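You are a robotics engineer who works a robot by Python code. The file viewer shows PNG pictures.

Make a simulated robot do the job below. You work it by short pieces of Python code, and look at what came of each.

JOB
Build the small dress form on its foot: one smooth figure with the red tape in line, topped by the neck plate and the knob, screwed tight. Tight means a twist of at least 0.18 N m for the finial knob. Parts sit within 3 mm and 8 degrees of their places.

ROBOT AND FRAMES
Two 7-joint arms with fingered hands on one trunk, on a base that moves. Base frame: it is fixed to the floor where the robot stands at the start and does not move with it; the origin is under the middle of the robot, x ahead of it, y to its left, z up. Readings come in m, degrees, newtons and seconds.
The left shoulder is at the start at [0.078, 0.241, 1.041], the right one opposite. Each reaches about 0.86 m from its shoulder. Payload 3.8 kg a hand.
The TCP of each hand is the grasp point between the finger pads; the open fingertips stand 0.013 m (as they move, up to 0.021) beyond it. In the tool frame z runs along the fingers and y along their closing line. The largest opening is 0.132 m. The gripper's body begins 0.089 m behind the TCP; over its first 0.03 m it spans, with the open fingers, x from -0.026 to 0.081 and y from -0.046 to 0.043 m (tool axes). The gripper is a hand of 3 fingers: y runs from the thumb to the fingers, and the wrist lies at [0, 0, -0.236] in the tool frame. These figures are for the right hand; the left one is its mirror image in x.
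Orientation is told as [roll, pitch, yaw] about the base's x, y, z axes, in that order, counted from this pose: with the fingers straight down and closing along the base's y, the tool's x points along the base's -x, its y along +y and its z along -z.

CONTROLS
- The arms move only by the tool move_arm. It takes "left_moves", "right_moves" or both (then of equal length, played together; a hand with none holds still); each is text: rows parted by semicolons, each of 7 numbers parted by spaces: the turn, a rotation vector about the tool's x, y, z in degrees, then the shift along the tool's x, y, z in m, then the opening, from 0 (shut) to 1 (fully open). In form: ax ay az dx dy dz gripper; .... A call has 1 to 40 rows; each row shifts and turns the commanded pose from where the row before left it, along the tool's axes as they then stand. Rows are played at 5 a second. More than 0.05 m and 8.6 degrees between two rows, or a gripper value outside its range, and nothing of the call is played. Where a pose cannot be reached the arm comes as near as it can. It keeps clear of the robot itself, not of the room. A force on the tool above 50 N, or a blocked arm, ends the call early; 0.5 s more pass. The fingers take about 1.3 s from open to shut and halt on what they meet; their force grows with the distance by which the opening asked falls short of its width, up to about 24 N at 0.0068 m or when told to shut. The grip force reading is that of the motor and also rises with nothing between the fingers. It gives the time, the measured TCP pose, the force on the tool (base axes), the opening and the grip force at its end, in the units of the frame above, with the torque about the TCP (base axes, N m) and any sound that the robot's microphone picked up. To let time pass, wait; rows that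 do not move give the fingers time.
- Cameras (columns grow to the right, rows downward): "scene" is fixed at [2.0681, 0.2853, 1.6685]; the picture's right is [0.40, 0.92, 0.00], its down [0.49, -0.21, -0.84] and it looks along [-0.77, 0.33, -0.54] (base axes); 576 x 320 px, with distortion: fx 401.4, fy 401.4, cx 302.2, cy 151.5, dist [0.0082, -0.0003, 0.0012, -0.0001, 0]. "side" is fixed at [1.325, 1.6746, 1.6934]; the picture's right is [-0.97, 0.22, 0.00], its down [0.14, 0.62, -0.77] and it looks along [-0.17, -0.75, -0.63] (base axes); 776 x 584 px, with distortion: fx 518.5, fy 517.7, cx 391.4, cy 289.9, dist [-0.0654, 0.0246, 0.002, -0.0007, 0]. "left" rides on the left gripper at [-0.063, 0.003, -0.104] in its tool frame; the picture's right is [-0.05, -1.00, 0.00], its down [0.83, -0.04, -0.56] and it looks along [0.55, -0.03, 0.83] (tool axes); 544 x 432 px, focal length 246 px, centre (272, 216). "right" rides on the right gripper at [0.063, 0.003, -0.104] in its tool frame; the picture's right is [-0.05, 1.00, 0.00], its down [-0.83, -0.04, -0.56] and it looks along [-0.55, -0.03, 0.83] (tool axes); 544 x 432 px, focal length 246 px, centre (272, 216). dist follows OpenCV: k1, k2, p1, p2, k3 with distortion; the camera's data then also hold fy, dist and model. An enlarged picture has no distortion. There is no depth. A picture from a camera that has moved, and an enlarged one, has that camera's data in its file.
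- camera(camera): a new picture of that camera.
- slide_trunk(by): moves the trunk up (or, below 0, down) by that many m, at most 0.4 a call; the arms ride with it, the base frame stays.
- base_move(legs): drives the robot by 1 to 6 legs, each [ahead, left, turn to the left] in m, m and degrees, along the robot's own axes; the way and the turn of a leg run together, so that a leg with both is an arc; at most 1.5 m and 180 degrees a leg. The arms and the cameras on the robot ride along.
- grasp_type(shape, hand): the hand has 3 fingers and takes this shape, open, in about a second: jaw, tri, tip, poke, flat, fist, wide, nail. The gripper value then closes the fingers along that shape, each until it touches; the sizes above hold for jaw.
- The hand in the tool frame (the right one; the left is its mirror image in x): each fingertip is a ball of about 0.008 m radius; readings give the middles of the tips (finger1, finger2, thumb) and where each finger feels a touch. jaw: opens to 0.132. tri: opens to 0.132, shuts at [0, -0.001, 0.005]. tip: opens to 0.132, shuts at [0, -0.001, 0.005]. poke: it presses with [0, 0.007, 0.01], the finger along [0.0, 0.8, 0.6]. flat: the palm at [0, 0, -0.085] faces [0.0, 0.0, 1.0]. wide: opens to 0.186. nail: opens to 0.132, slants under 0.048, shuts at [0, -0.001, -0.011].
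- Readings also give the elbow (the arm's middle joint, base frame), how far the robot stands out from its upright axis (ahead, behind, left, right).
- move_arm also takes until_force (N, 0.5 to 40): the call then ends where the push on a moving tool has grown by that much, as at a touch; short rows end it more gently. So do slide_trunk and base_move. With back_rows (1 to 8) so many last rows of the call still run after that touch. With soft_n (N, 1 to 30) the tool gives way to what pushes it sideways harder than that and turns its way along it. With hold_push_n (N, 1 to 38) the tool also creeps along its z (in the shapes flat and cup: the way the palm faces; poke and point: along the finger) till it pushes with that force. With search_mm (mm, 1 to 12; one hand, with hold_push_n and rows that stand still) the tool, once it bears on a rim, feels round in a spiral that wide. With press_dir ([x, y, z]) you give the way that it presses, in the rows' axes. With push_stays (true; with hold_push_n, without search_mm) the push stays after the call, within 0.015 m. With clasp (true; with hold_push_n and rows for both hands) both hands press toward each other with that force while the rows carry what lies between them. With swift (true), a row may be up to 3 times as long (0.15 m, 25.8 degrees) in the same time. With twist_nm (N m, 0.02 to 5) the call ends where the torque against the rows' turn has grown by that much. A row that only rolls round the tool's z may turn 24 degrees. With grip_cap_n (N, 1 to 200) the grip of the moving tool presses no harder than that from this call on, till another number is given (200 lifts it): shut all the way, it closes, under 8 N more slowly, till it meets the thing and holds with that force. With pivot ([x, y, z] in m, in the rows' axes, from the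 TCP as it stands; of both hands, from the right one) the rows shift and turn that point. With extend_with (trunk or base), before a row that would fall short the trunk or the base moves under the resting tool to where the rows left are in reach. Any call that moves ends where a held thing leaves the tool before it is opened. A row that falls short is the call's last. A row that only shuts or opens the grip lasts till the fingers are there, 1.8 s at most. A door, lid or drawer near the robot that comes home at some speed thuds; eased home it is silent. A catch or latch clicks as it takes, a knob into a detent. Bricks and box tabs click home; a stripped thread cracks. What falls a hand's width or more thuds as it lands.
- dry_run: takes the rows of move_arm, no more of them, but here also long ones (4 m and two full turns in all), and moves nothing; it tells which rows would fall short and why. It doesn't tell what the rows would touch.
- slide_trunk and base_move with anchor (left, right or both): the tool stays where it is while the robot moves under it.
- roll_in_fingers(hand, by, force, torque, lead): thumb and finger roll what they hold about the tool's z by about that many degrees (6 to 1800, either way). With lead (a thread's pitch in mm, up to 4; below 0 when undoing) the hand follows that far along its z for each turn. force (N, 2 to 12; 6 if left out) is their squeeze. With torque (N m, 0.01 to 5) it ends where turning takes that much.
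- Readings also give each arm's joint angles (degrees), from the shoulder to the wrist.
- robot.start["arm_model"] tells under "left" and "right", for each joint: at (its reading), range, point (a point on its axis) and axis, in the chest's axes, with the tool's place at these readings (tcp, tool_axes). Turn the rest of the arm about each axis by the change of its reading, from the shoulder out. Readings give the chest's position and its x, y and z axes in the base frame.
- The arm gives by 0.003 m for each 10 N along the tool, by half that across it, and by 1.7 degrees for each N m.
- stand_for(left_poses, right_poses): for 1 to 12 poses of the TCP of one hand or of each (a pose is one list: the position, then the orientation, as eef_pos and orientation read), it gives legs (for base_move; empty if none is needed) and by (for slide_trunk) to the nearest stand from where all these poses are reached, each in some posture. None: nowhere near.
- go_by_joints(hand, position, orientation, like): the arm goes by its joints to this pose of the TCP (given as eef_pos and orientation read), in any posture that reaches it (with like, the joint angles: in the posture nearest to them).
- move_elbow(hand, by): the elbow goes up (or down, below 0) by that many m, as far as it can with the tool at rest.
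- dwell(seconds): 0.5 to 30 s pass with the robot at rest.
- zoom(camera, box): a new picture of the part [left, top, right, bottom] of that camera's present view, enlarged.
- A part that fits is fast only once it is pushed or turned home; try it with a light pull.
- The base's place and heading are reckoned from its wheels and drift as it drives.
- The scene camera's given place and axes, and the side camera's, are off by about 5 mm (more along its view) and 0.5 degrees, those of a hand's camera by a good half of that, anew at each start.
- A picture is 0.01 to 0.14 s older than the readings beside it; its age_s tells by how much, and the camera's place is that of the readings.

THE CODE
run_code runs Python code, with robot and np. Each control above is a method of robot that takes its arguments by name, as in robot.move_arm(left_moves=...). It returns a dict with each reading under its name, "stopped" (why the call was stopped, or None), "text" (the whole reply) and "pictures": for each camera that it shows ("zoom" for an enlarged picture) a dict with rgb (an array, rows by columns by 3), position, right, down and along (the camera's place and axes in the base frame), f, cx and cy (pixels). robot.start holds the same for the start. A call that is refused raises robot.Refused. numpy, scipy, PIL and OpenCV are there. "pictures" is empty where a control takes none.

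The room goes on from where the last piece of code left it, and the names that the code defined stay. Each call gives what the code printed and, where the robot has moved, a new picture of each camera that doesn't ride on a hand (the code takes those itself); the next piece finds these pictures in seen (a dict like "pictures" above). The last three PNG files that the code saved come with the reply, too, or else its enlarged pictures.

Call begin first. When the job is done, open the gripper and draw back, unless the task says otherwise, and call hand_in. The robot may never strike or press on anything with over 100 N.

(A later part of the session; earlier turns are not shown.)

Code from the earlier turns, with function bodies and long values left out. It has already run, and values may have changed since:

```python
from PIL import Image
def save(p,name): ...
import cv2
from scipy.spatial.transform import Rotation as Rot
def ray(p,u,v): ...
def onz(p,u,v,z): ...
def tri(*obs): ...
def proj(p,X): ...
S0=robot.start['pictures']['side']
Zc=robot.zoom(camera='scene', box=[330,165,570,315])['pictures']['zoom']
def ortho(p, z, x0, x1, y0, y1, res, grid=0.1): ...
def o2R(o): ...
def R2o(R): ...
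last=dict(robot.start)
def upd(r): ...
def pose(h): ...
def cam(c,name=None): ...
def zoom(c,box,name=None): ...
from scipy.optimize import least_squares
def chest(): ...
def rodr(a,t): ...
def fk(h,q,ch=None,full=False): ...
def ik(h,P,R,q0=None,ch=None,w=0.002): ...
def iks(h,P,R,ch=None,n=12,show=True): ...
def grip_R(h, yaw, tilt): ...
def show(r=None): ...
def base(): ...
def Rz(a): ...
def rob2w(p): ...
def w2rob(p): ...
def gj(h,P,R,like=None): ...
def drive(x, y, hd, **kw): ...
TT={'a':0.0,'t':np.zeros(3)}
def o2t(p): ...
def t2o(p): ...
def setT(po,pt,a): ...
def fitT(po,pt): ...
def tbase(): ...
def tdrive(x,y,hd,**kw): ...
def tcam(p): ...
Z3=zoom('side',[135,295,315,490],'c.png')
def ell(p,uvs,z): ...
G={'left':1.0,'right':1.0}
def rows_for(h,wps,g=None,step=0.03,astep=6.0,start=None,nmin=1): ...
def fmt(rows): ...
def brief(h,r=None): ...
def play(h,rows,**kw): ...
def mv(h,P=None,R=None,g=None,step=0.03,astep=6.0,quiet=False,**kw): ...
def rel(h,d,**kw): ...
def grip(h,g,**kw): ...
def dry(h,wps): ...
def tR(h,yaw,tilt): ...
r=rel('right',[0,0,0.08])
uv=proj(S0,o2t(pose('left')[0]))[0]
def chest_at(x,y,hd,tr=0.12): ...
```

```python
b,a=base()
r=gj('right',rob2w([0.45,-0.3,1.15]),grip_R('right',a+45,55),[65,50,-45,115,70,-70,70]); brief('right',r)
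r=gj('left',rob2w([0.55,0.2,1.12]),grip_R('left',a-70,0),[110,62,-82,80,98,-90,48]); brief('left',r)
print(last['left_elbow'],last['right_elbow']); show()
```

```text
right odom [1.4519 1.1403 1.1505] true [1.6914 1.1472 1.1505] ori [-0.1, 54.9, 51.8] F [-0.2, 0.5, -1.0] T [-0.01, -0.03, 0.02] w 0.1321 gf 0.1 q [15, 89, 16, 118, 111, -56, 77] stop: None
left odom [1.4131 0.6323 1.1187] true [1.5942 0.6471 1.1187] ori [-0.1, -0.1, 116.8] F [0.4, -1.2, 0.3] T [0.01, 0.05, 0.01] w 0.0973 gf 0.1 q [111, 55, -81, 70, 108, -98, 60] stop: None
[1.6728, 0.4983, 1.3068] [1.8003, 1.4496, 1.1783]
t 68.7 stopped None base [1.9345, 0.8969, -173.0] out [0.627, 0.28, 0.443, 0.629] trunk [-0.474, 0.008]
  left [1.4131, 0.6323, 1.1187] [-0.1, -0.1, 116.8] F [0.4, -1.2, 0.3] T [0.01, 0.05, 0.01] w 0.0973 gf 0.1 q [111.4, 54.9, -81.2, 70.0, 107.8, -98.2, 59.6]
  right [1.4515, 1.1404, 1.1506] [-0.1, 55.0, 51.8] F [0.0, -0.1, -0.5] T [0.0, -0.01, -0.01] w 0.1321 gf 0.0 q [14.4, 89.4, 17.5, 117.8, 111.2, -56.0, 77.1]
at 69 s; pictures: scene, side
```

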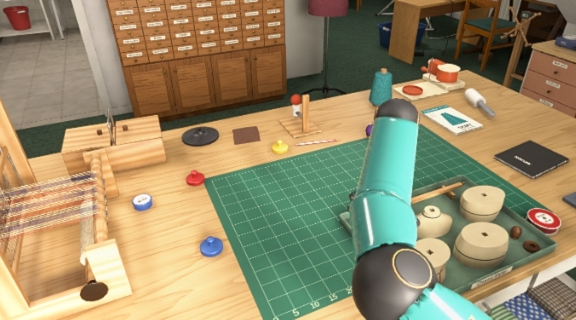

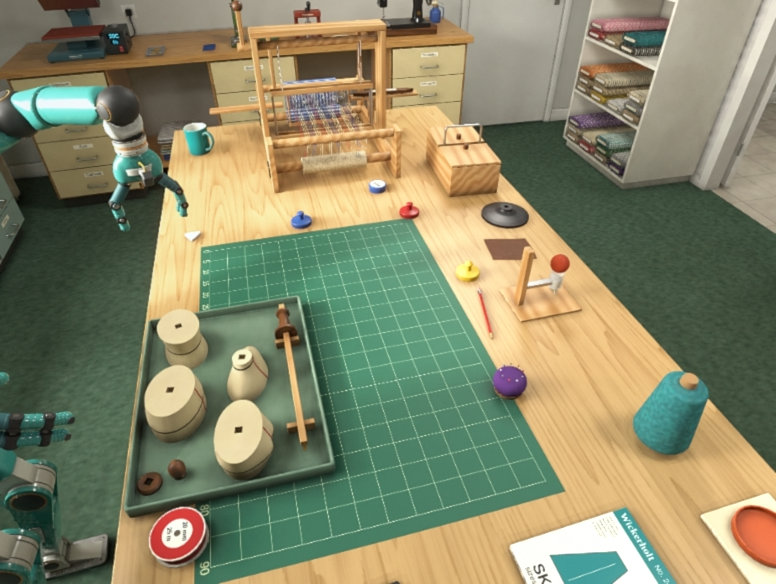

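```python
tdrive(2.02,1.0,160)
mv('left',t2o([1.365,0.95,1.05]),tR('left',91,0),g=1.0)
upd(robot.dwell(seconds=0.5))
A1=cam('left','a.png')
mv('left',t2o([1.365,0.85,1.0]),tR('left',91,0))
upd(robot.dwell(seconds=0.5))
A2=cam('left','b.png')
```

```text
drive -> [1.8007, 1.0318, 166.9] None
  true (array([2.0254, 0.9991]), np.float64(160.2621294326549))
left odom [1.1508 0.907  1.0511] true [1.3654 0.9503 1.0511] ori [-0.3, 0.1, 97.2] F [-0.2, 0.3, -0.2] T [0.0, -0.01, 0.02] w 0.132 gf 0.1 q [104, 51, -82, 53, 103, -94, 45] stop: None
left odom [1.1595 0.8047 0.9994] true [1.3622 0.8476 0.9994] ori [0.4, -0.1, 97.8] F [0.1, -0.8, 0.1] T [0.02, -0.02, 0.02] w 0.132 gf 0.1 q [96, 66, -84, 66, 102, -87, 41] stop: None
   MISS [-0.0025 -0.0027 -0.0006] 0.4
at 75 s; pictures: scene, side, a.png, b.png
```

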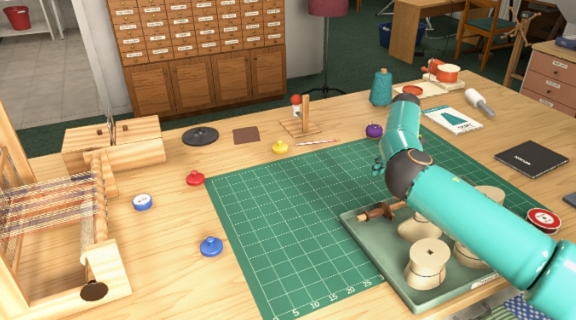

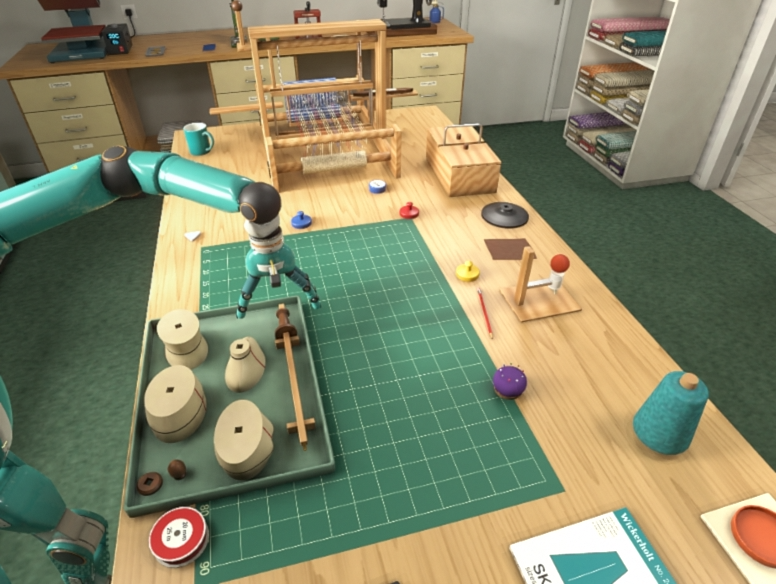

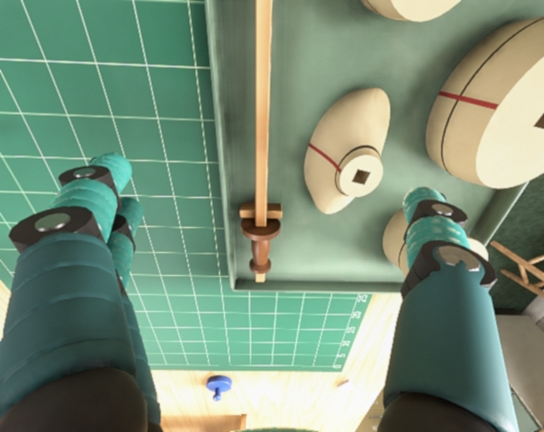

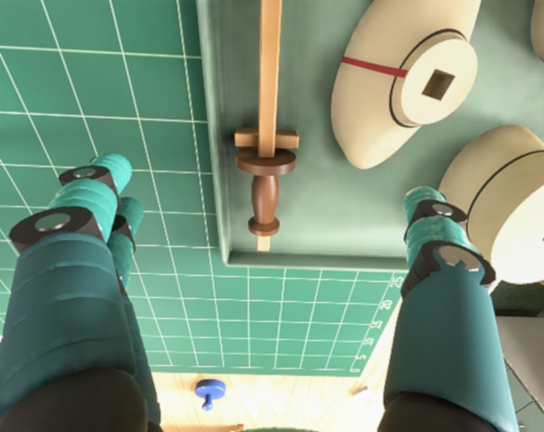

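```python
def crop(p,box,s,name=None):
    im=np.asarray(p['rgb']).astype(np.uint8)[box[1]:box[3],box[0]:box[2]]
    im=cv2.resize(im,None,fx=s,fy=s,interpolation=cv2.INTER_CUBIC)
    im=np.ascontiguousarray(im)
    st=10 if s>=4 else 20
    for u in range((box[0]//st+1)*st,box[2],st):
        c=int((u-box[0]+.5)*s); cv2.line(im,(c,0),(c,6),(255,0,255),1); cv2.putText(im,str(u),(c-10,16),0,0.33,(255,0,255),1)
    for v in range((box[1]//st+1)*st,box[3],st):
        r=int((v-box[1]+.5)*s); cv2.line(im,(0,r),(6,r),(255,0,255),1); cv2.putText(im,str(v),(8,r+4),0,0.33,(255,0,255),1)
    if name: Image.fromarray(im).save(name)
    return im
Image.fromarray(np.hstack([crop(A1,[220,160,310,300],5),crop(A2,[220,120,310,260],5)])).save('a.png')
print(tri((A1,361,177),(A2,438,84)))
print(tri((A1,260.5,226),(A2,266.5,157)))
print(tri((A1,260,282),(A2,263.5,250)))
```

```text
(array([1.262 , 0.8706, 0.9061]), [0.0053, 0.0053])
(array([1.1571, 0.7998, 0.923 ]), [0.0005, 0.0005])
(array([1.1699, 0.7148, 0.9314]), [0.0003, 0.0003])
at 75 s; pictures: a.png
```

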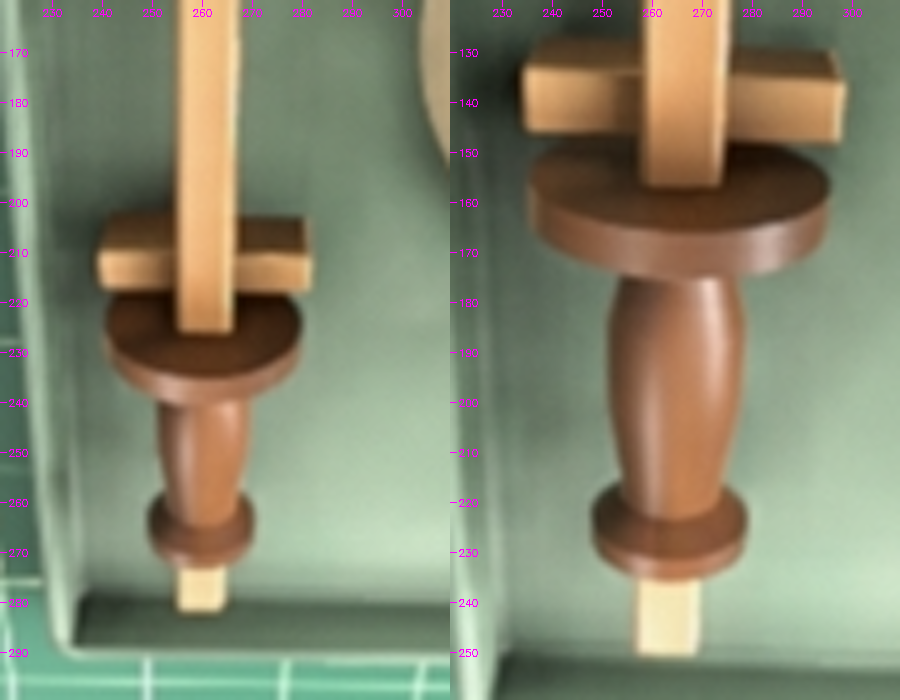

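```python
print('A1',o2t(onz(A1,361,177,0.955)),'A2',o2t(onz(A2,438,84,0.955)))
Z4=zoom('side',[135,295,315,490],'a.png')
print(A1['position'],A2['position'])
print(last['left_fingertips'], pose('left'))
```

```text
A1 [1.4453 0.9256 0.955 ] A2 [1.4483 0.9019 0.955 ]
[1.1383 0.9686 1.1545] [1.1503 0.8661 1.1034]
[[-0.0122, 0.0741, 0.0054], [0.0122, 0.0744, 0.0056], [-0.0002, -0.0754, 0.0052]] (array([1.1598, 0.8047, 0.9994]), array([[ 0.1357, -0.9907, -0.0072],
       [-0.9907, -0.1357,  0.0008],
       [-0.0017,  0.007 , -1.    ]]))
at 76 s; pictures: a.png
```

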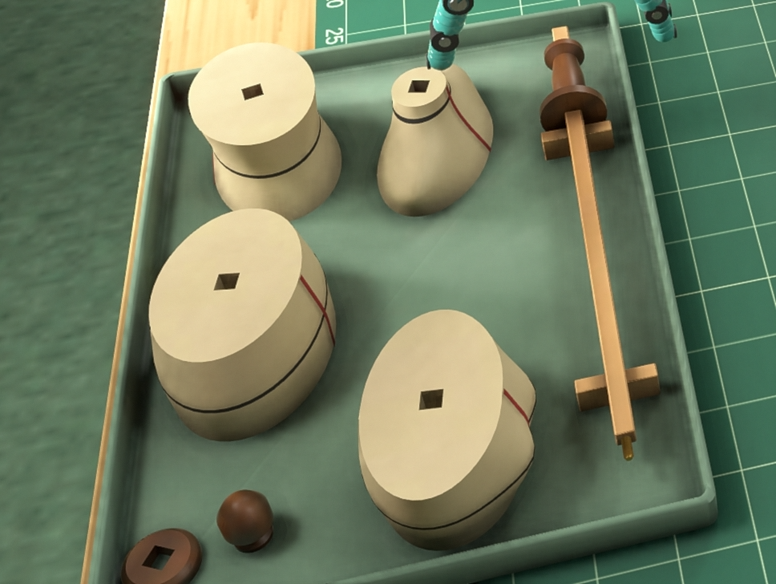

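```python
print(onz(Z4,418,86,0.9552), onz(Z3,442,183,0.9552))
r=upd(robot.dwell(seconds=2)); print(r['text'])
Z5=zoom('side',[135,295,315,490],'a.png')
A3=cam('left','b.png')
```

```text
[1.4692 0.8328 0.9552] [1.4531 0.9326 0.9552]
t: 78.0
left_eef_pos: [1.1598, 0.8047, 0.9995]
left_orientation: [0.4, -0.1, 97.8]
left_wrist_force: [-1.1, -0.2, -0.5]
left_mean force: [0.0, 0.06, -0.15]
left_ft_torque: [-0.02, 0.02, 0.03]
left_grip_width: 0.132
left_gripper_force: 0.1
left_shape: jaw
left_fingertips: [[-0.0122, 0.0741, 0.0054], [0.0122, 0.0744, 0.0056], [-0.0002, -0.0754, 0.0052]]
left_joint angles: [96.2, 65.6, -83.6, 66.1, 102.3, -86.8, 41.3]
left_elbow: [1.425, 0.6682, 1.245]
right_eef_pos: [1.4276, 1.4189, 1.15]
right_orientation: [0.0, 54.8, 31.9]
right_wrist_force: [0.0, -0.1, 0.5]
right_mean force: [-0.04, 0.11, -0.08]
right_ft_torque: [0.0, 0.0, -0.01]
right_grip_width: 0.1321
right_gripper_force: 0.0
right_shape: jaw
right_fingertips: [[0.0125, 0.0736, 0.0053], [-0.0124, 0.0743, 0.0045], [0.0001, -0.0751, 0.004]]
right_joint angles: [14.3, 89.4, 18.0, 117.8, 111.2, -56.1, 77.2]
right_elbow: [1.8608, 1.5917, 1.1779]
trunk travel left (down, up): [-0.473, 0.008]
robot x, y, heading: [1.8007, 1.0318, 166.9]
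stands out: [0.656, 0.28, 0.51, 0.629]
chest position: [1.8097, 1.0273, 1.177]
chest axes: [[-0.9609, 0.2225, -0.1649], [-0.2256, -0.9742, 0.0], [-0.1607, 0.0372, 0.9863]]
at 78 s; pictures: scene, side, a.png, b.png
```

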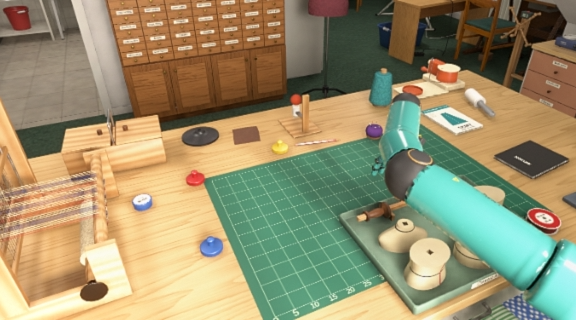

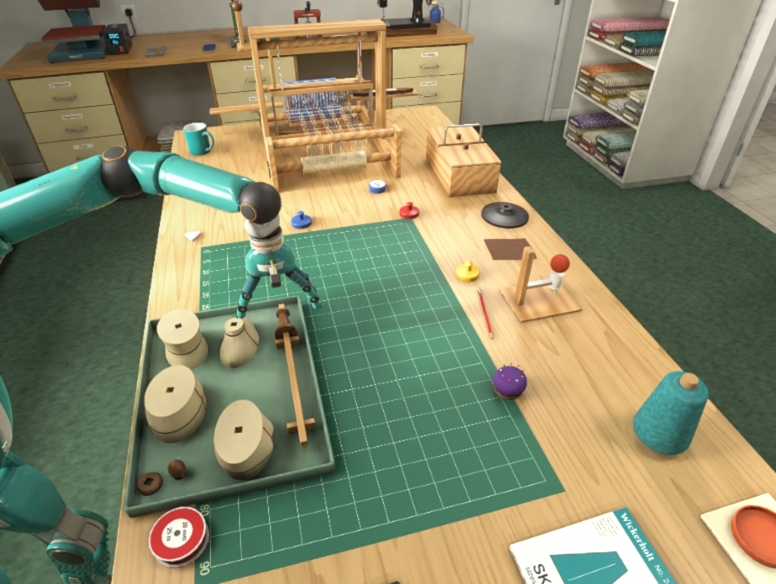

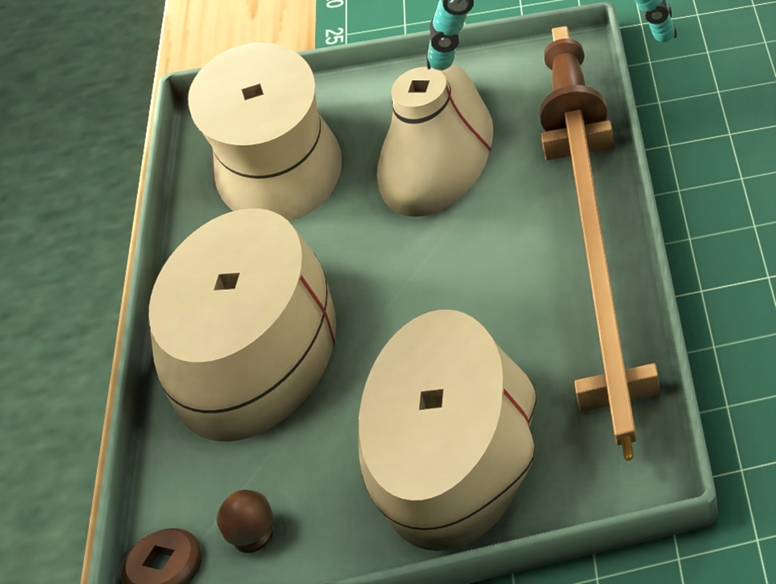

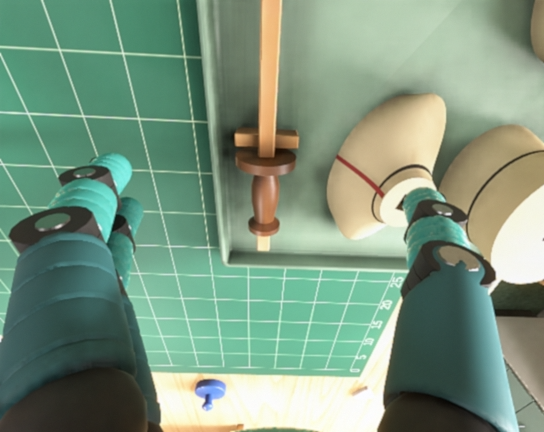

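```python
for p,uvs in ((A3,[(266.5,157),(263.5,250),(271.5,2)]),(A1,[(260.5,226),(260,282),(263.5,2)])):
    print([onz(p,*uv,0.922) for uv in uvs])
pc=onz(A3,266.5,157,0.922); pe=onz(A3,263.5,250,0.922); pf=onz(A1,263.5,2,0.922)
d=(pf-pe); d/=np.linalg.norm(d); yawp=np.degrees(np.arctan2(d[1],d[0])); print(d,yawp, np.linalg.norm(pc-pe))
Pg=pc+d*0.055; Pg[2]=0.916
mv('left',Pg+[0,0,0.06],grip_R('left',yawp,0),g=0.25)
upd(robot.dwell(seconds=0.5)); brief('left')
A4=cam('left','a.png')
zoom('side',[230,290,330,400],'b.png')
```

```text
[array([1.1577, 0.7995, 0.922 ]), array([1.1713, 0.7066, 0.922 ]), array([1.1446, 0.8887, 0.922 ])]
[array([1.1567, 0.7991, 0.922 ]), array([1.1709, 0.7041, 0.922 ]), array([1.128 , 0.9961, 0.922 ])]
[-0.1477  0.989   0.    ] 98.49297725684882 0.09395599265504424
left odom [1.1495 0.855  0.9758] true [1.3581 0.8988 0.9758] ori [-0.1, 0.2, 98.5] F [0.4, -0.5, -0.8] T [-0.02, 0.0, 0.05] w 0.0973 gf 0.1 q [95, 57, -83, 60, 101, -86, 44] stop: None
left odom [1.1496 0.8552 0.9755] true [1.3582 0.8989 0.9755] ori [-0.1, 0.1, 98.5] F [-0.1, -0.7, 0.4] T [0.0, 0.01, -0.03] w 0.0604 gf 0.0 q [95, 57, -83, 60, 101, -86, 44] stop: None
at 80 s; pictures: scene, side, a.png, b.png
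```

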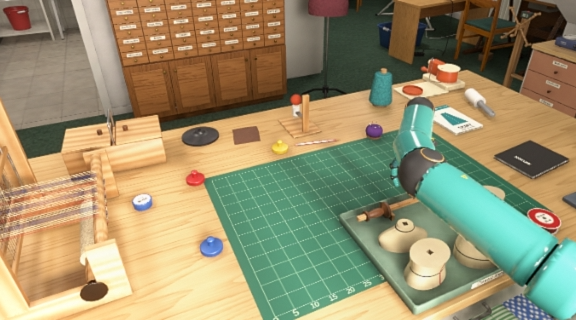

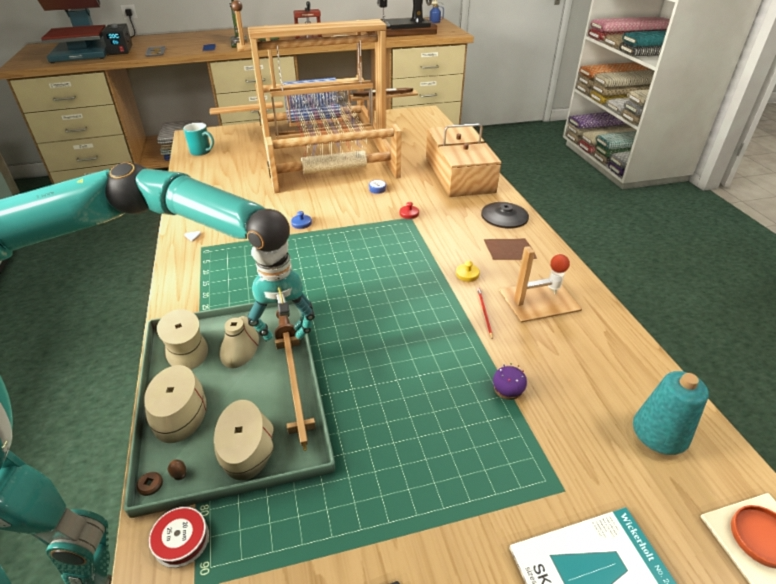

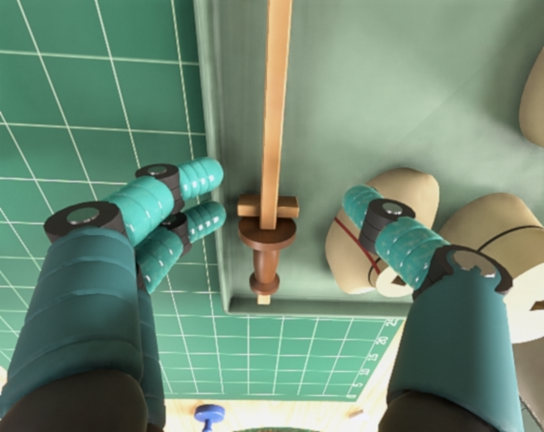

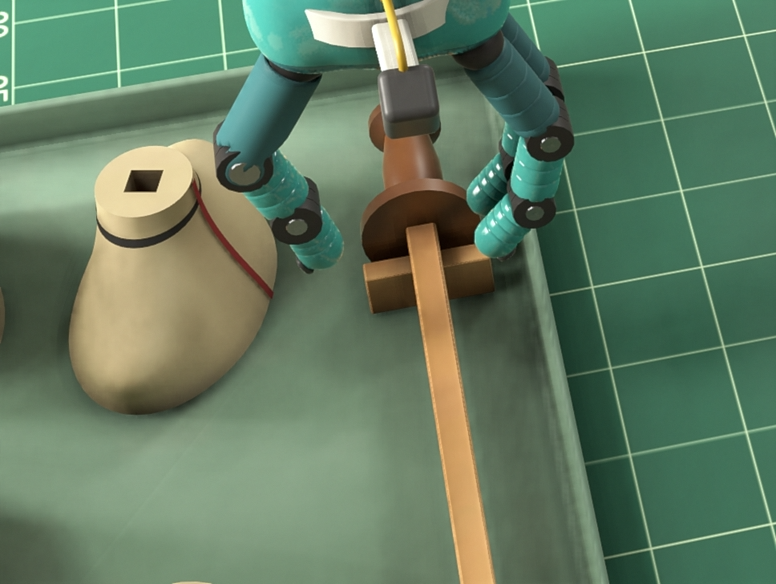

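```python
print(tri((A1,260.5,226),(A3,266.5,157),(A4,268.5,230)))
print(onz(A4,268.5,230,.922), onz(A4,280,2,.922))
grip('left',0.25)
mv('left',np.r_[Pg[:2],0.921],grip_R('left',yawp,0),step=0.01,until_force=3)
upd(robot.dwell(seconds=0.5)); brief('left'); print(last['left_fingertips'])
A5=cam('left','a.png')
zoom('side',[250,310,330,380],'b.png')
```

```text
(array([1.1571, 0.7989, 0.9206]), [0.0008, 0.0006, 0.0006])
[1.1566 0.8006 0.922 ] [1.1359 0.9374 0.922 ]
left odom [1.1495 0.8552 0.9756] true [1.3581 0.8989 0.9756] ori [0.0, 0.1, 98.5] F [-0.4, 0.1, 0.0] T [-0.01, 0.02, 0.01] w 0.0302 gf 0.1 q [95, 57, -83, 60, 101, -86, 44] stop: None
left odom [1.1513 0.8563 0.9209] true [1.36   0.8998 0.9209] ori [0.0, 0.1, 98.5] F [-0.1, 0.3, -0.8] T [0.0, -0.01, 0.0] w 0.0316 gf 0.1 q [91, 55, -85, 60, 100, -80, 44] stop: None
left odom [1.1514 0.8564 0.9208] true [1.3601 0.8999 0.9208] ori [-0.1, 0.1, 98.5] F [-0.3, 0.0, 0.4] T [0.02, -0.01, -0.01] w 0.0316 gf 0.0 q [91, 55, -85, 60, 100, -80, 44] stop: None
[[-0.0125, 0.0237, 0.0044], [0.0118, 0.024, 0.0046], [0.0, -0.0249, 0.0039]]
at 84 s; pictures: scene, side, a.png, b.png
```

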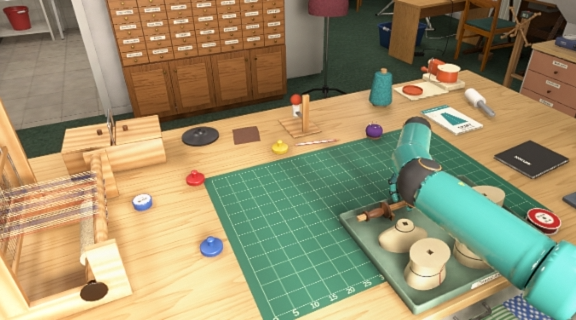

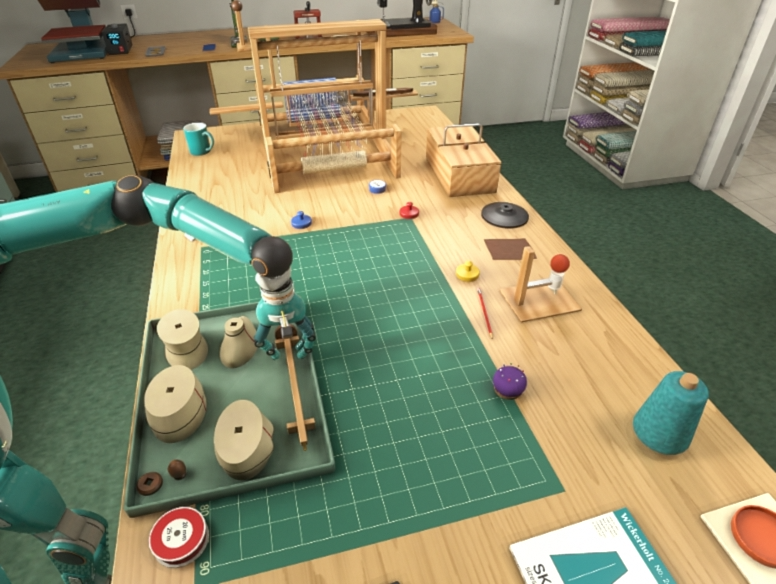

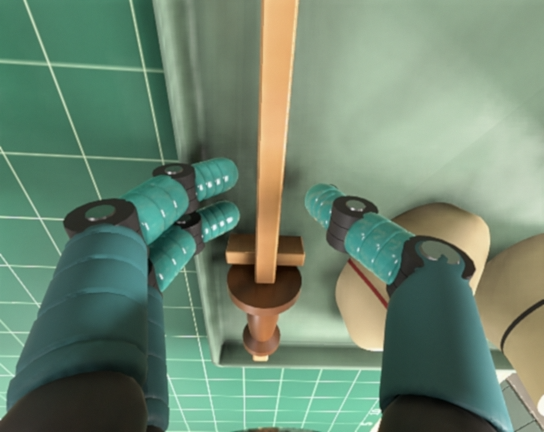

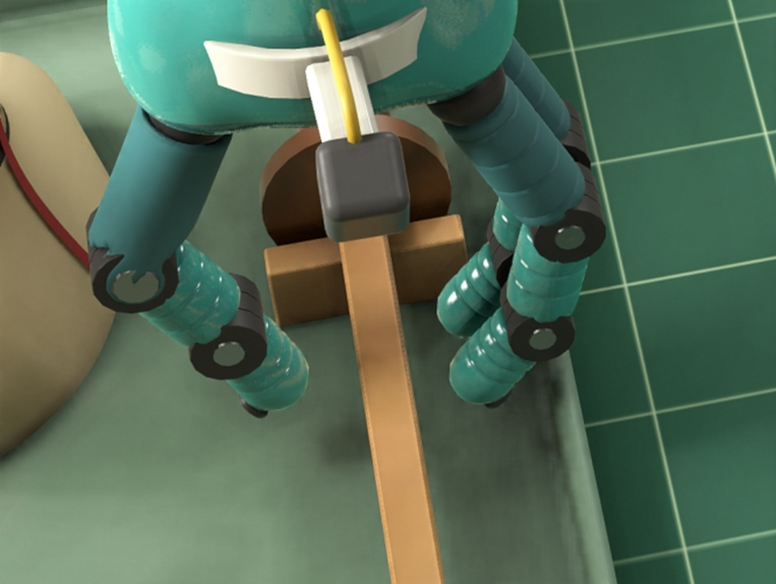

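```python
print(tri((A1,260.5,226),(A3,266.5,157),(A4,268.5,230),(A5,265,283)))
print(onz(A5,265,283,.9215),onz(A5,280.5,1,.9215), pose('left')[0])
rel('left',[-0.001,0,-0.0012])
r=grip('left',0.0); print(r['text'])
A6=cam('left','a.png')
rel('left',[0,0,0.03],step=0.008)
r=upd(robot.dwell(seconds=1)); print(r['left_mean force']); brief('left'); print(last['left_fingertips'])
A7=cam('left','b.png')
zoom('side',[230,290,350,450],'c.png')
```

```text
(array([1.1572, 0.7991, 0.9208]), [0.0008, 0.0005, 0.0007, 0.0005])
[1.1576 0.7998 0.9215] [1.1386 0.9303 0.9215] [1.1514 0.8564 0.9208]
left odom [1.1498 0.8568 0.9199] true [1.3586 0.9005 0.9199] ori [-0.1, 0.1, 98.5] F [-0.5, 0.1, -0.1] T [-0.01, 0.0, 0.01] w 0.0316 gf 0.1 q [91, 55, -85, 60, 100, -80, 44] stop: None
left odom [1.1514 0.8571 0.9196] true [1.3602 0.9006 0.9196] ori [-0.1, 0.1, 98.5] F [0.0, -0.4, -0.3] T [-0.04, -0.03, 0.03] w 0.0069 gf 23.9 q [91, 55, -85, 60, 100, -80, 44] stop: None
t: 86.1
left_eef_pos: [1.1514, 0.8571, 0.9196]
left_orientation: [-0.1, 0.1, 98.5]
left_wrist_force: [0.0, -0.4, -0.3]
left_mean force: [-0.14, 0.18, -0.07]
left_ft_torque: [-0.04, -0.03, 0.03]
left_grip_width: 0.0069
left_gripper_force: 23.9
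left_shape: jaw
left_fingertips: [[-0.0121, 0.0114, 0.0046], [0.0121, 0.011, 0.0051], [-0.0003, -0.012, 0.0032]]
left_touch: [[-0.0117, 0.006, 0.005], [0.0123, 0.007, 0.0048], [0.0003, -0.0056, 0.0048]]
left_joint angles: [90.7, 55.3, -84.7, 60.1, 99.9, -80.2, 44.3]
left_elbow: [1.4068, 0.7107, 1.205]
right_eef_pos: [1.4276, 1.4188, 1.1501]
right_orientation: [0.1, 54.9, 31.9]
right_wrist_force: [-0.7, -0.2, -0.2]
right_mean force: [0.08, 0.09, 0.13]
right_ft_torque: [-0.02, -0.01, -0.02]
right_grip_width: 0.1321
right_gripper_force: 0.0
right_shape: jaw
right_fingertips: [[0.0125, 0.0736, 0.0053], [-0.0124, 0.0743, 0.0045], [0.0001, -0.0751, 0.004]]
right_joint angles: [14.5, 89.4, 17.5, 117.8, 111.2, -55.9, 77.1]
right_elbow: [1.8606, 1.5928, 1.1791]
left joints allow a turn about the tool's z of: [210.0, -130.0]
trunk travel left (down, up): [-0.473, 0.008]
robot x, y, heading: [1.8007, 1.0318, 166.9]
stands out: [0.649, 0.28, 0.473, 0.629]
chest position: [1.8092, 1.0283, 1.1773]
chest axes: [[-0.9614, 0.2226, -0.1618], [-0.2256, -0.9742, 0.0], [-0.1576, 0.0365, 0.9868]]
left odom [1.1503 0.8559 0.9522] true [1.359  0.8996 0.9522] ori [0.0, 0.1, 98.5] F [-0.4, -1.4, -1.6] T [0.05, -0.03, 0.0] w 0.0069 gf 23.4 q [93, 56, -84, 60, 100, -84, 44] stop: None
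   MISS [-0.0011 -0.0012  0.0026] 0.1
[-0.11, -0.01, -0.74]
left odom [1.1502 0.8561 0.952 ] true [1.3589 0.8998 0.952 ] ori [-0.1, 0.1, 98.5] F [0.4, -0.1, -0.8] T [-0.02, -0.01, 0.0] w 0.0069 gf 23.9 q [93, 56, -84, 60, 100, -84, 44] stop: None
[[-0.0121, 0.0114, 0.0046], [0.0121, 0.011, 0.0051], [-0.0003, -0.012, 0.0032]]
at 88 s; pictures: scene, side, a.png, b.png, c.png
```

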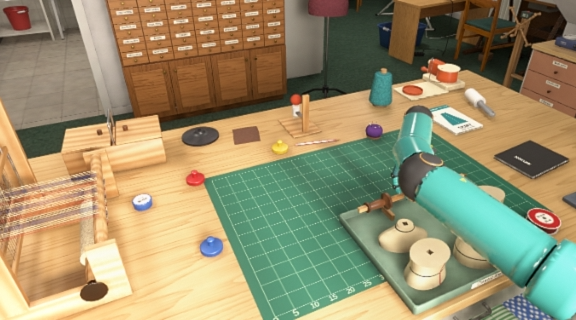

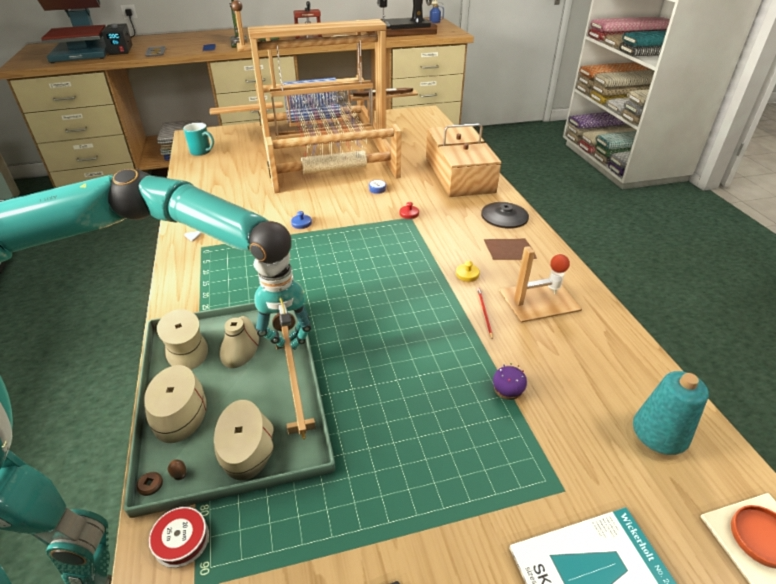

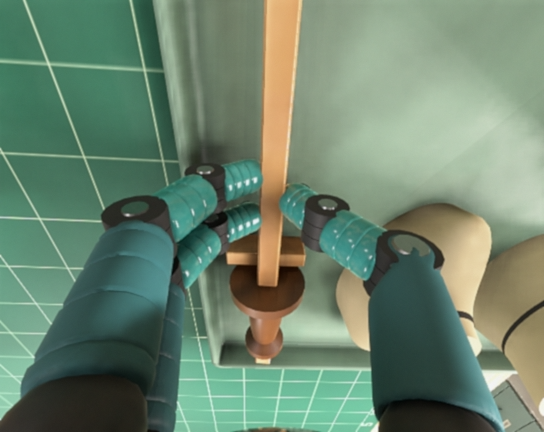

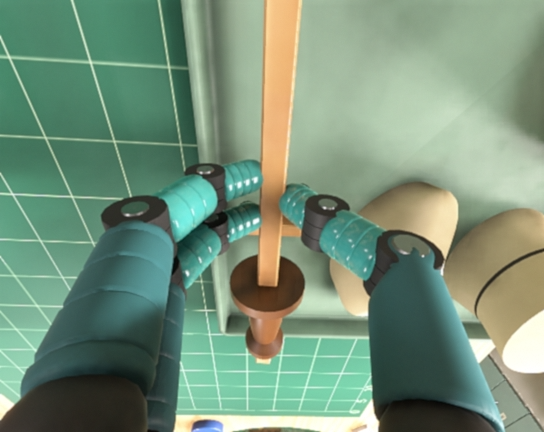

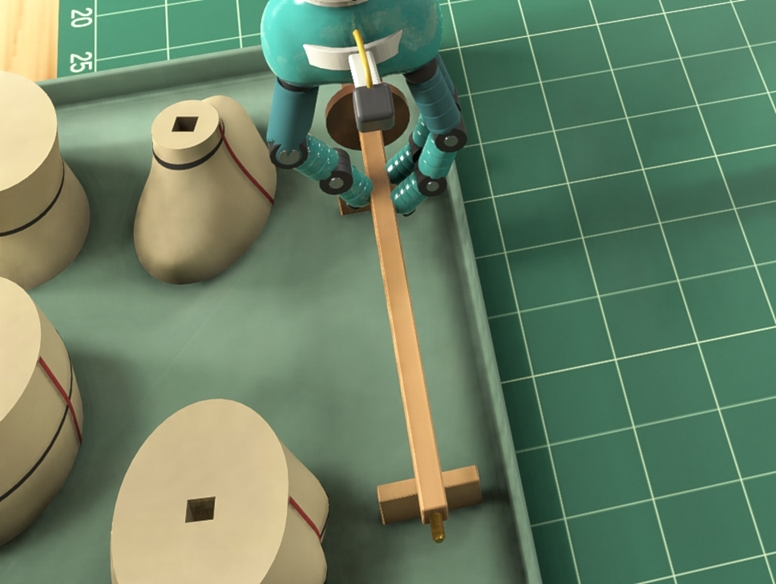

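```python
rel('left',[0,0,0.17],step=0.02)
b,a=base()
P,R=pose('left')
wps=[(rob2w([0.62,0.15,1.17]),grip_R('left',yawp,45)),(rob2w([0.60,0.15,1.2]),grip_R('left',yawp,90)),(rob2w([0.62,0.3,1.2]),grip_R('left',a-30,90))]
print(w2rob(P)); dry('left',wps)
for w in wps: iks('left',*w,n=6); print()
```

```text
left odom [1.1508 0.8548 1.1194] true [1.3594 0.8984 1.1194] ori [-0.1, 0.1, 98.5] F [-0.5, 0.1, -0.7] T [0.0, -0.02, 0.01] w 0.0069 gf 24.1 q [109, 56, -82, 50, 104, -101, 39] stop: None
[0.5929 0.3197 1.1194]
every row is in reach
left fingertips at the last pose, as now bent (base frame): [[1.116, 0.875, 1.212], [1.116, 0.875, 1.188], [1.132, 0.892, 1.201]]
left [  95.   60.  -57.   68.  -61.   73. -128.] err 0.0000 margin 42 elbow [1.41 0.69 1.24]
left [ 89.  56. -44.  68. 109. -78.  54.] err 0.0000 margin 37 elbow [1.41 0.7  1.22]

left [ 55.  38.   3.  84. 106. -66.  45.] err 0.0000 margin 49 elbow [1.45 0.71 1.03]
left [  55.   39.    2.   84.  -72.   65. -136.] err 0.0000 margin 36 elbow [1.45 0.7  1.03]
left [ 107.   75. -107.   85.   39.   46.  154.] err 0.0000 margin 18 elbow [1.46 0.63 1.28]

left [ 38.  70.  -8. 104.  81. -22.  87.] err 0.0000 margin 40 elbow [1.53 0.55 1.09]
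left [ 38.  48.  11. 104.  72. -46.  77.] err 0.0000 margin 40 elbow [1.51 0.63 1.01]
left [ 46.  84. -28. 105. -96.   7. -84.] err 0.0000 margin 39 elbow [1.54 0.54 1.17]
left [ 63.  92. -53. 105.  98.   4.  88.] err 0.0000 margin 39 elbow [1.54 0.54 1.22]
left [ 64.  92. -54. 105. -82.  -5. -91.] err 0.0000 margin 39 elbow [1.54 0.54 1.22]
at 90 s; pictures: scene, side
```

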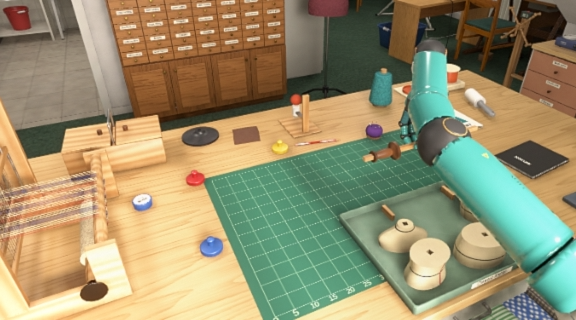

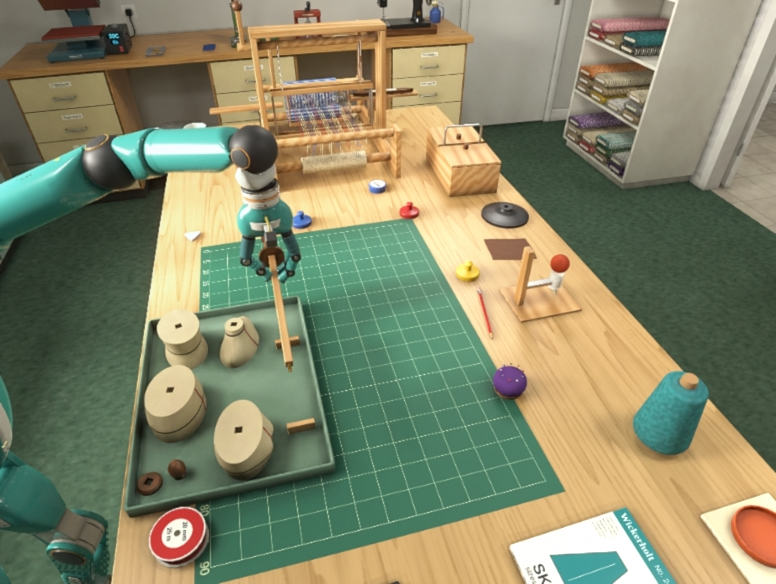

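```python
wps[2]=(rob2w([0.62,0.3,1.22]),grip_R('left',a-30,90))
r=play('left',rows_for('left',wps,step=0.02,astep=4)); brief('left',r); print(last['left_elbow'])
A8=cam('left','a.png')
tdrive(2.05,1.0,180)
show()
```

```text
left odom [1.1281 0.8796 1.2196] true [1.3397 0.9257 1.2196] ori [-79.2, -89.8, -144.0] F [-0.6, -0.6, -0.9] T [0.01, -0.01, 0.03] w 0.0064 gf 24.1 q [60, 91, -46, 104, 130, 0, 57] stop: None
[1.5363, 0.5367, 1.2175]
drive -> [1.8222, 1.0334, -173.2] None
  true (array([2.0469, 0.9982]), np.float64(-179.83787056734513))
t 99.8 stopped None base [1.8222, 1.0334, -173.2] out [0.638, 0.28, 0.61, 0.629] trunk [-0.474, 0.008]
  left [1.2431, 0.6645, 1.2196] [-79.3, -89.8, -124.0] F [-0.3, 0.1, -1.3] T [0.0, -0.04, -0.01] w 0.0064 gf 23.8 q [60.3, 90.9, -46.4, 104.5, 129.7, -0.1, 57.0]
  right [1.3411, 1.2756, 1.1496] [-0.1, 54.9, 51.7] F [0.6, 0.3, 0.0] T [0.0, 0.02, -0.02] w 0.1321 gf 0.1 q [14.5, 89.4, 17.3, 117.7, 111.2, -55.9, 77.1]
at 100 s; pictures: scene, side, a.png
```

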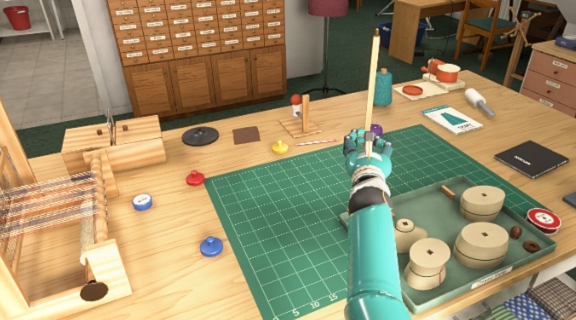

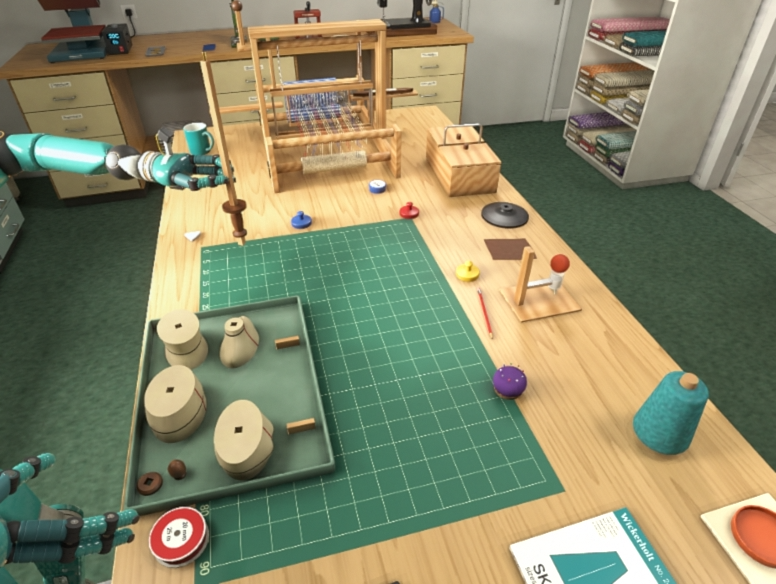

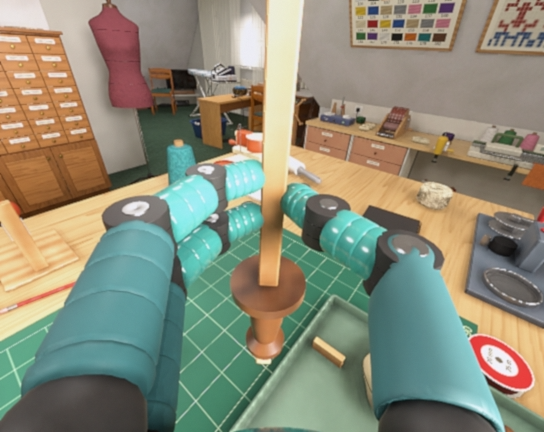

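```python
def settle(t=0.5): return upd(robot.dwell(seconds=t))
mv('right',t2o([1.58,1.03,1.07]),tR('right',-93,55)); settle()
B1=cam('right','a.png')
mv('right',t2o([1.58,0.97,1.02]),tR('right',-93,55)); settle()
B2=cam('right','b.png')
```

```text
right odom [1.356  1.0114 1.0701] true [1.5813 1.0302 1.0701] ori [0.3, 55.1, 94.0] F [-0.7, 0.3, -0.4] T [-0.02, -0.01, 0.01] w 0.1321 gf 0.1 q [62, 52, -32, 104, 105, -66, 58] stop: None
right odom [1.361  0.9511 1.0196] true [1.5793 0.9698 1.0196] ori [-0.3, 54.9, 93.3] F [-0.6, 0.5, 0.4] T [0.01, 0.03, 0.02] w 0.1321 gf 0.1 q [63, 43, -39, 102, 96, -61, 60] stop: None
at 104 s; pictures: scene, side, a.png, b.png
```

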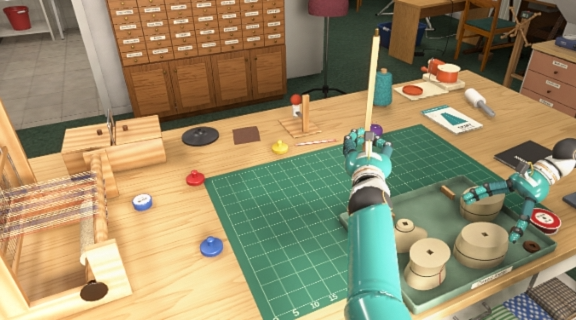

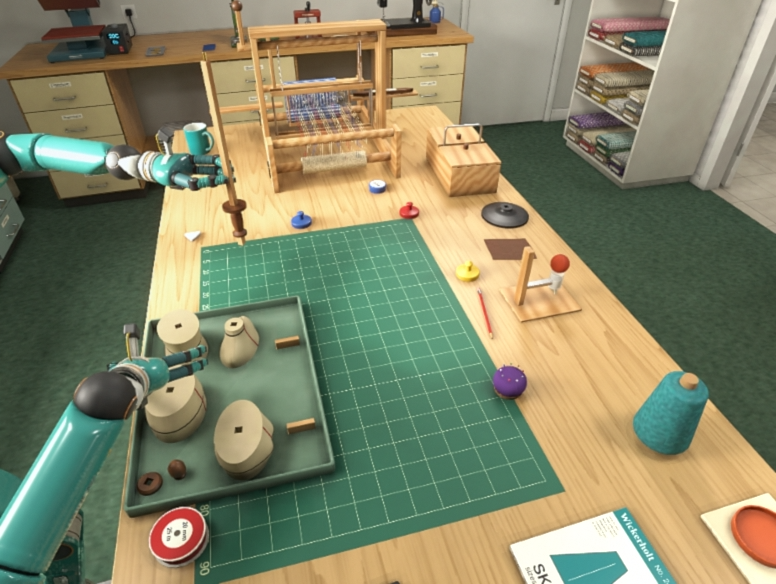

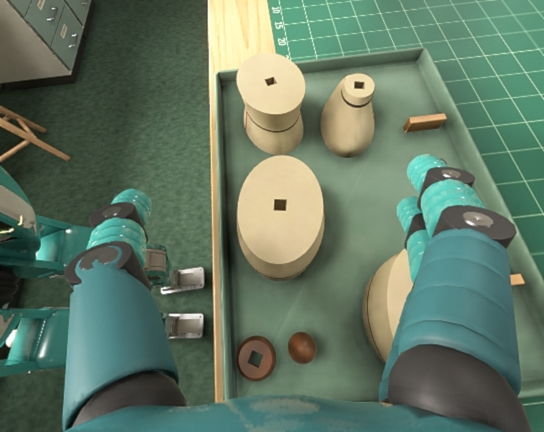

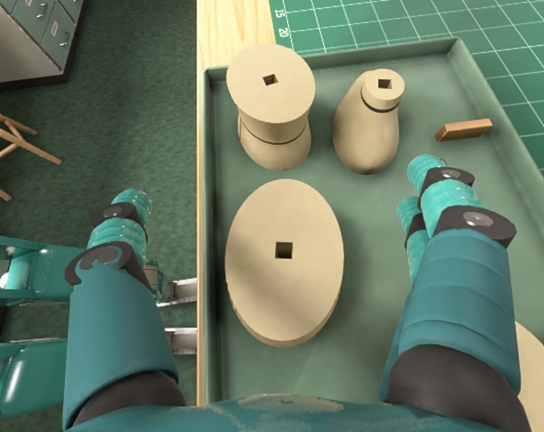

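```python
from scipy.ndimage import map_coordinates, gaussian_filter
from scipy.optimize import minimize
def zoomat(c,X,half,name=None,p=None):
    p=cam(c) if p is None else p
    H,W=p['rgb'].shape[:2]
    uv=proj(p,X)[0]; hh=half*H/W
    u0=int(np.clip(uv[0]-half,0,W-2*half)); v0=int(np.clip(uv[1]-hh,0,H-2*hh))
    return zoom(c,[u0,v0,u0+2*half,v0+2*hh],name)
def sq_pts(c,yaw,s,n=15,off=0.0):
    t=np.linspace(-0.38,0.38,n)*s; out=[]
    for k in range(4):
        a=np.radians(yaw+90*k); e=np.array([np.cos(a),np.sin(a),0]); f=np.array([-np.sin(a),np.cos(a),0])
        out.append(c+e*(s/2+off)+t[:,None]*f)
    return np.vstack(out)
def fit_sq(p,c0,yaw0,s0=0.0128,rng=0.006,sign=1,dd=0.0005,yr=12):
    g=gaussian_filter(np.asarray(p['rgb']).astype(float).mean(2),1.0); g=np.log(g+10)
    def sc(x,d):
        c=np.array([x[0],x[1],c0[2]])
        a=proj(p,sq_pts(c,x[2],x[3],off=d)); b=proj(p,sq_pts(c,x[2],x[3],off=-d))
        v=sign*(map_coordinates(g,[a[:,1],a[:,0]],order=1)-map_coordinates(g,[b[:,1],b[:,0]],order=1))
        v=v.reshape(4,-1).mean(1)
        return -np.sum(np.sign(v)*np.sqrt(np.abs(v)+1e-4)) if sign else 0
    best=min(((sc([c0[0]+dx,c0[1]+dy,yaw0+da,s0],0.0012),dx,dy,da) for dx in np.arange(-rng,rng+1e-6,0.001) for dy in np.arange(-rng,rng+1e-6,0.001) for da in (-yr,0,yr)))
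    x=np.array([c0[0]+best[1],c0[1]+best[2],yaw0+best[3],s0]); S=np.array([1e-3,1e-3,5,1e-3])
    for d in (0.001,dd,dd*0.6):
        r=minimize(lambda y: sc(x+y*S,d),np.zeros(4),method='Nelder-Mead',options=dict(initial_simplex=np.vstack([np.zeros(4),np.eye(4)*0.5]),xatol=0.005,fatol=1e-5)); x=x+r.x*S
    return np.array([x[0],x[1],c0[2]]),x[2],x[3],-r.fun
def draw(p,polys,name=None,col=(0,0,255)):
    im=np.ascontiguousarray(np.asarray(p['rgb']).astype(np.uint8).copy())
    for P in polys:
        uv=proj(p,P)
        if len(uv)==1: cv2.drawMarker(im,tuple(int(round(x)) for x in uv[0]),col,0,10,1)
        else: cv2.polylines(im,[np.round(uv*16).astype(np.int32)],True,col,1,cv2.LINE_AA,4)
    if name: Image.fromarray(im).save(name)
    return im
def sq_c(c,yaw,s): return np.array([c+Rz(yaw)@np.array([a,b,0])*s/2 for a,b in ((1,1),(-1,1),(-1,-1),(1,-1))])
def el_c(c,yaw,A,B,n=60):
    t=np.linspace(0,2*np.pi,n,endpoint=False); return c+np.c_[A/2*np.cos(t),B/2*np.sin(t),0*t]@Rz(yaw).T
X,e=tri((B1,280,205),(B2,284,250)); print(X,e,o2t(X))
Zb=zoomat('right',X,45)
c,yw,s,q=fit_sq(Zb,X,-93-TT['a']); print(c,yw,s,q)
draw(Zb,[sq_c(c,yw,s)],'a.png'); draw(B2,[el_c(c,yw,0.12,0.087)],'b.png');
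```

```text
[1.3555 0.9598 0.9545] [0.0005, 0.0005] [1.5748 0.979  0.9545]
[1.3561 0.96   0.9545] -91.65387785478063 0.012425607989047235 4.195603391168371
at 104 s; pictures: a.png, b.png
```

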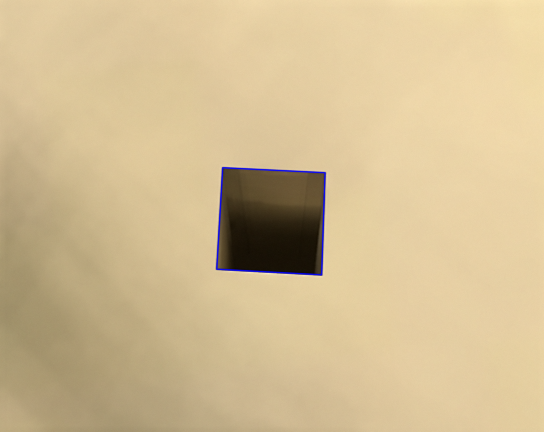

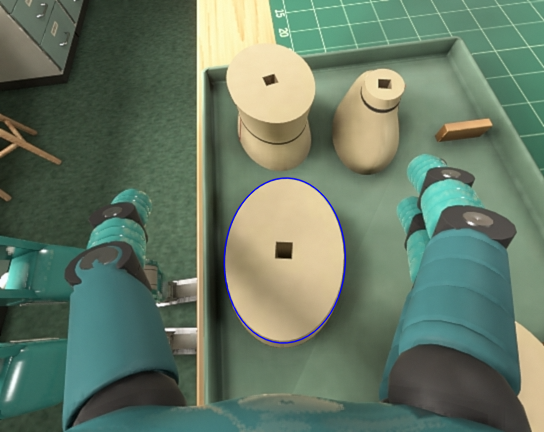

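```python
hip=dict(c=c.copy(),yaw=yw)
Rg=grip_R('right',yw,55)
Pg=c+[0,0,-0.032]-Rg[:,2]*0.005
mv('right',Pg+[0,0,0.075],Rg,g=0.9); settle()
mv('right',Pg,Rg,step=0.008,until_force=3); settle(); brief('right')
B3=cam('right','a.png')
zoom('scene',[400,160,576,290],'b.png');
```

```text
right odom [1.3543 0.9645 0.998 ] true [1.5742 0.9838 0.998 ] ori [-0.2, 54.9, 88.3] F [-0.6, 0.8, -0.5] T [-0.03, 0.0, 0.03] w 0.1238 gf 6.3 q [59, 46, -40, 105, 91, -57, 64] stop: None
   MISS [-0.0019  0.0004 -0.0024] 0.2
right odom [1.3559 0.9627 0.9272] true [1.5755 0.9819 0.9272] ori [0.0, 55.2, 88.2] F [0.5, 0.8, 0.4] T [0.0, -0.02, 0.02] w 0.1187 gf 0.0 q [53, 43, -44, 102, 88, -52, 57] stop: None
right odom [1.3562 0.9626 0.9272] true [1.5758 0.9817 0.9272] ori [-0.1, 55.2, 88.1] F [0.1, -0.4, 0.0] T [0.01, 0.0, -0.03] w 0.1187 gf 0.2 q [53, 43, -44, 102, 88, -52, 57] stop: None
at 109 s; pictures: scene, side, a.png, b.png
```

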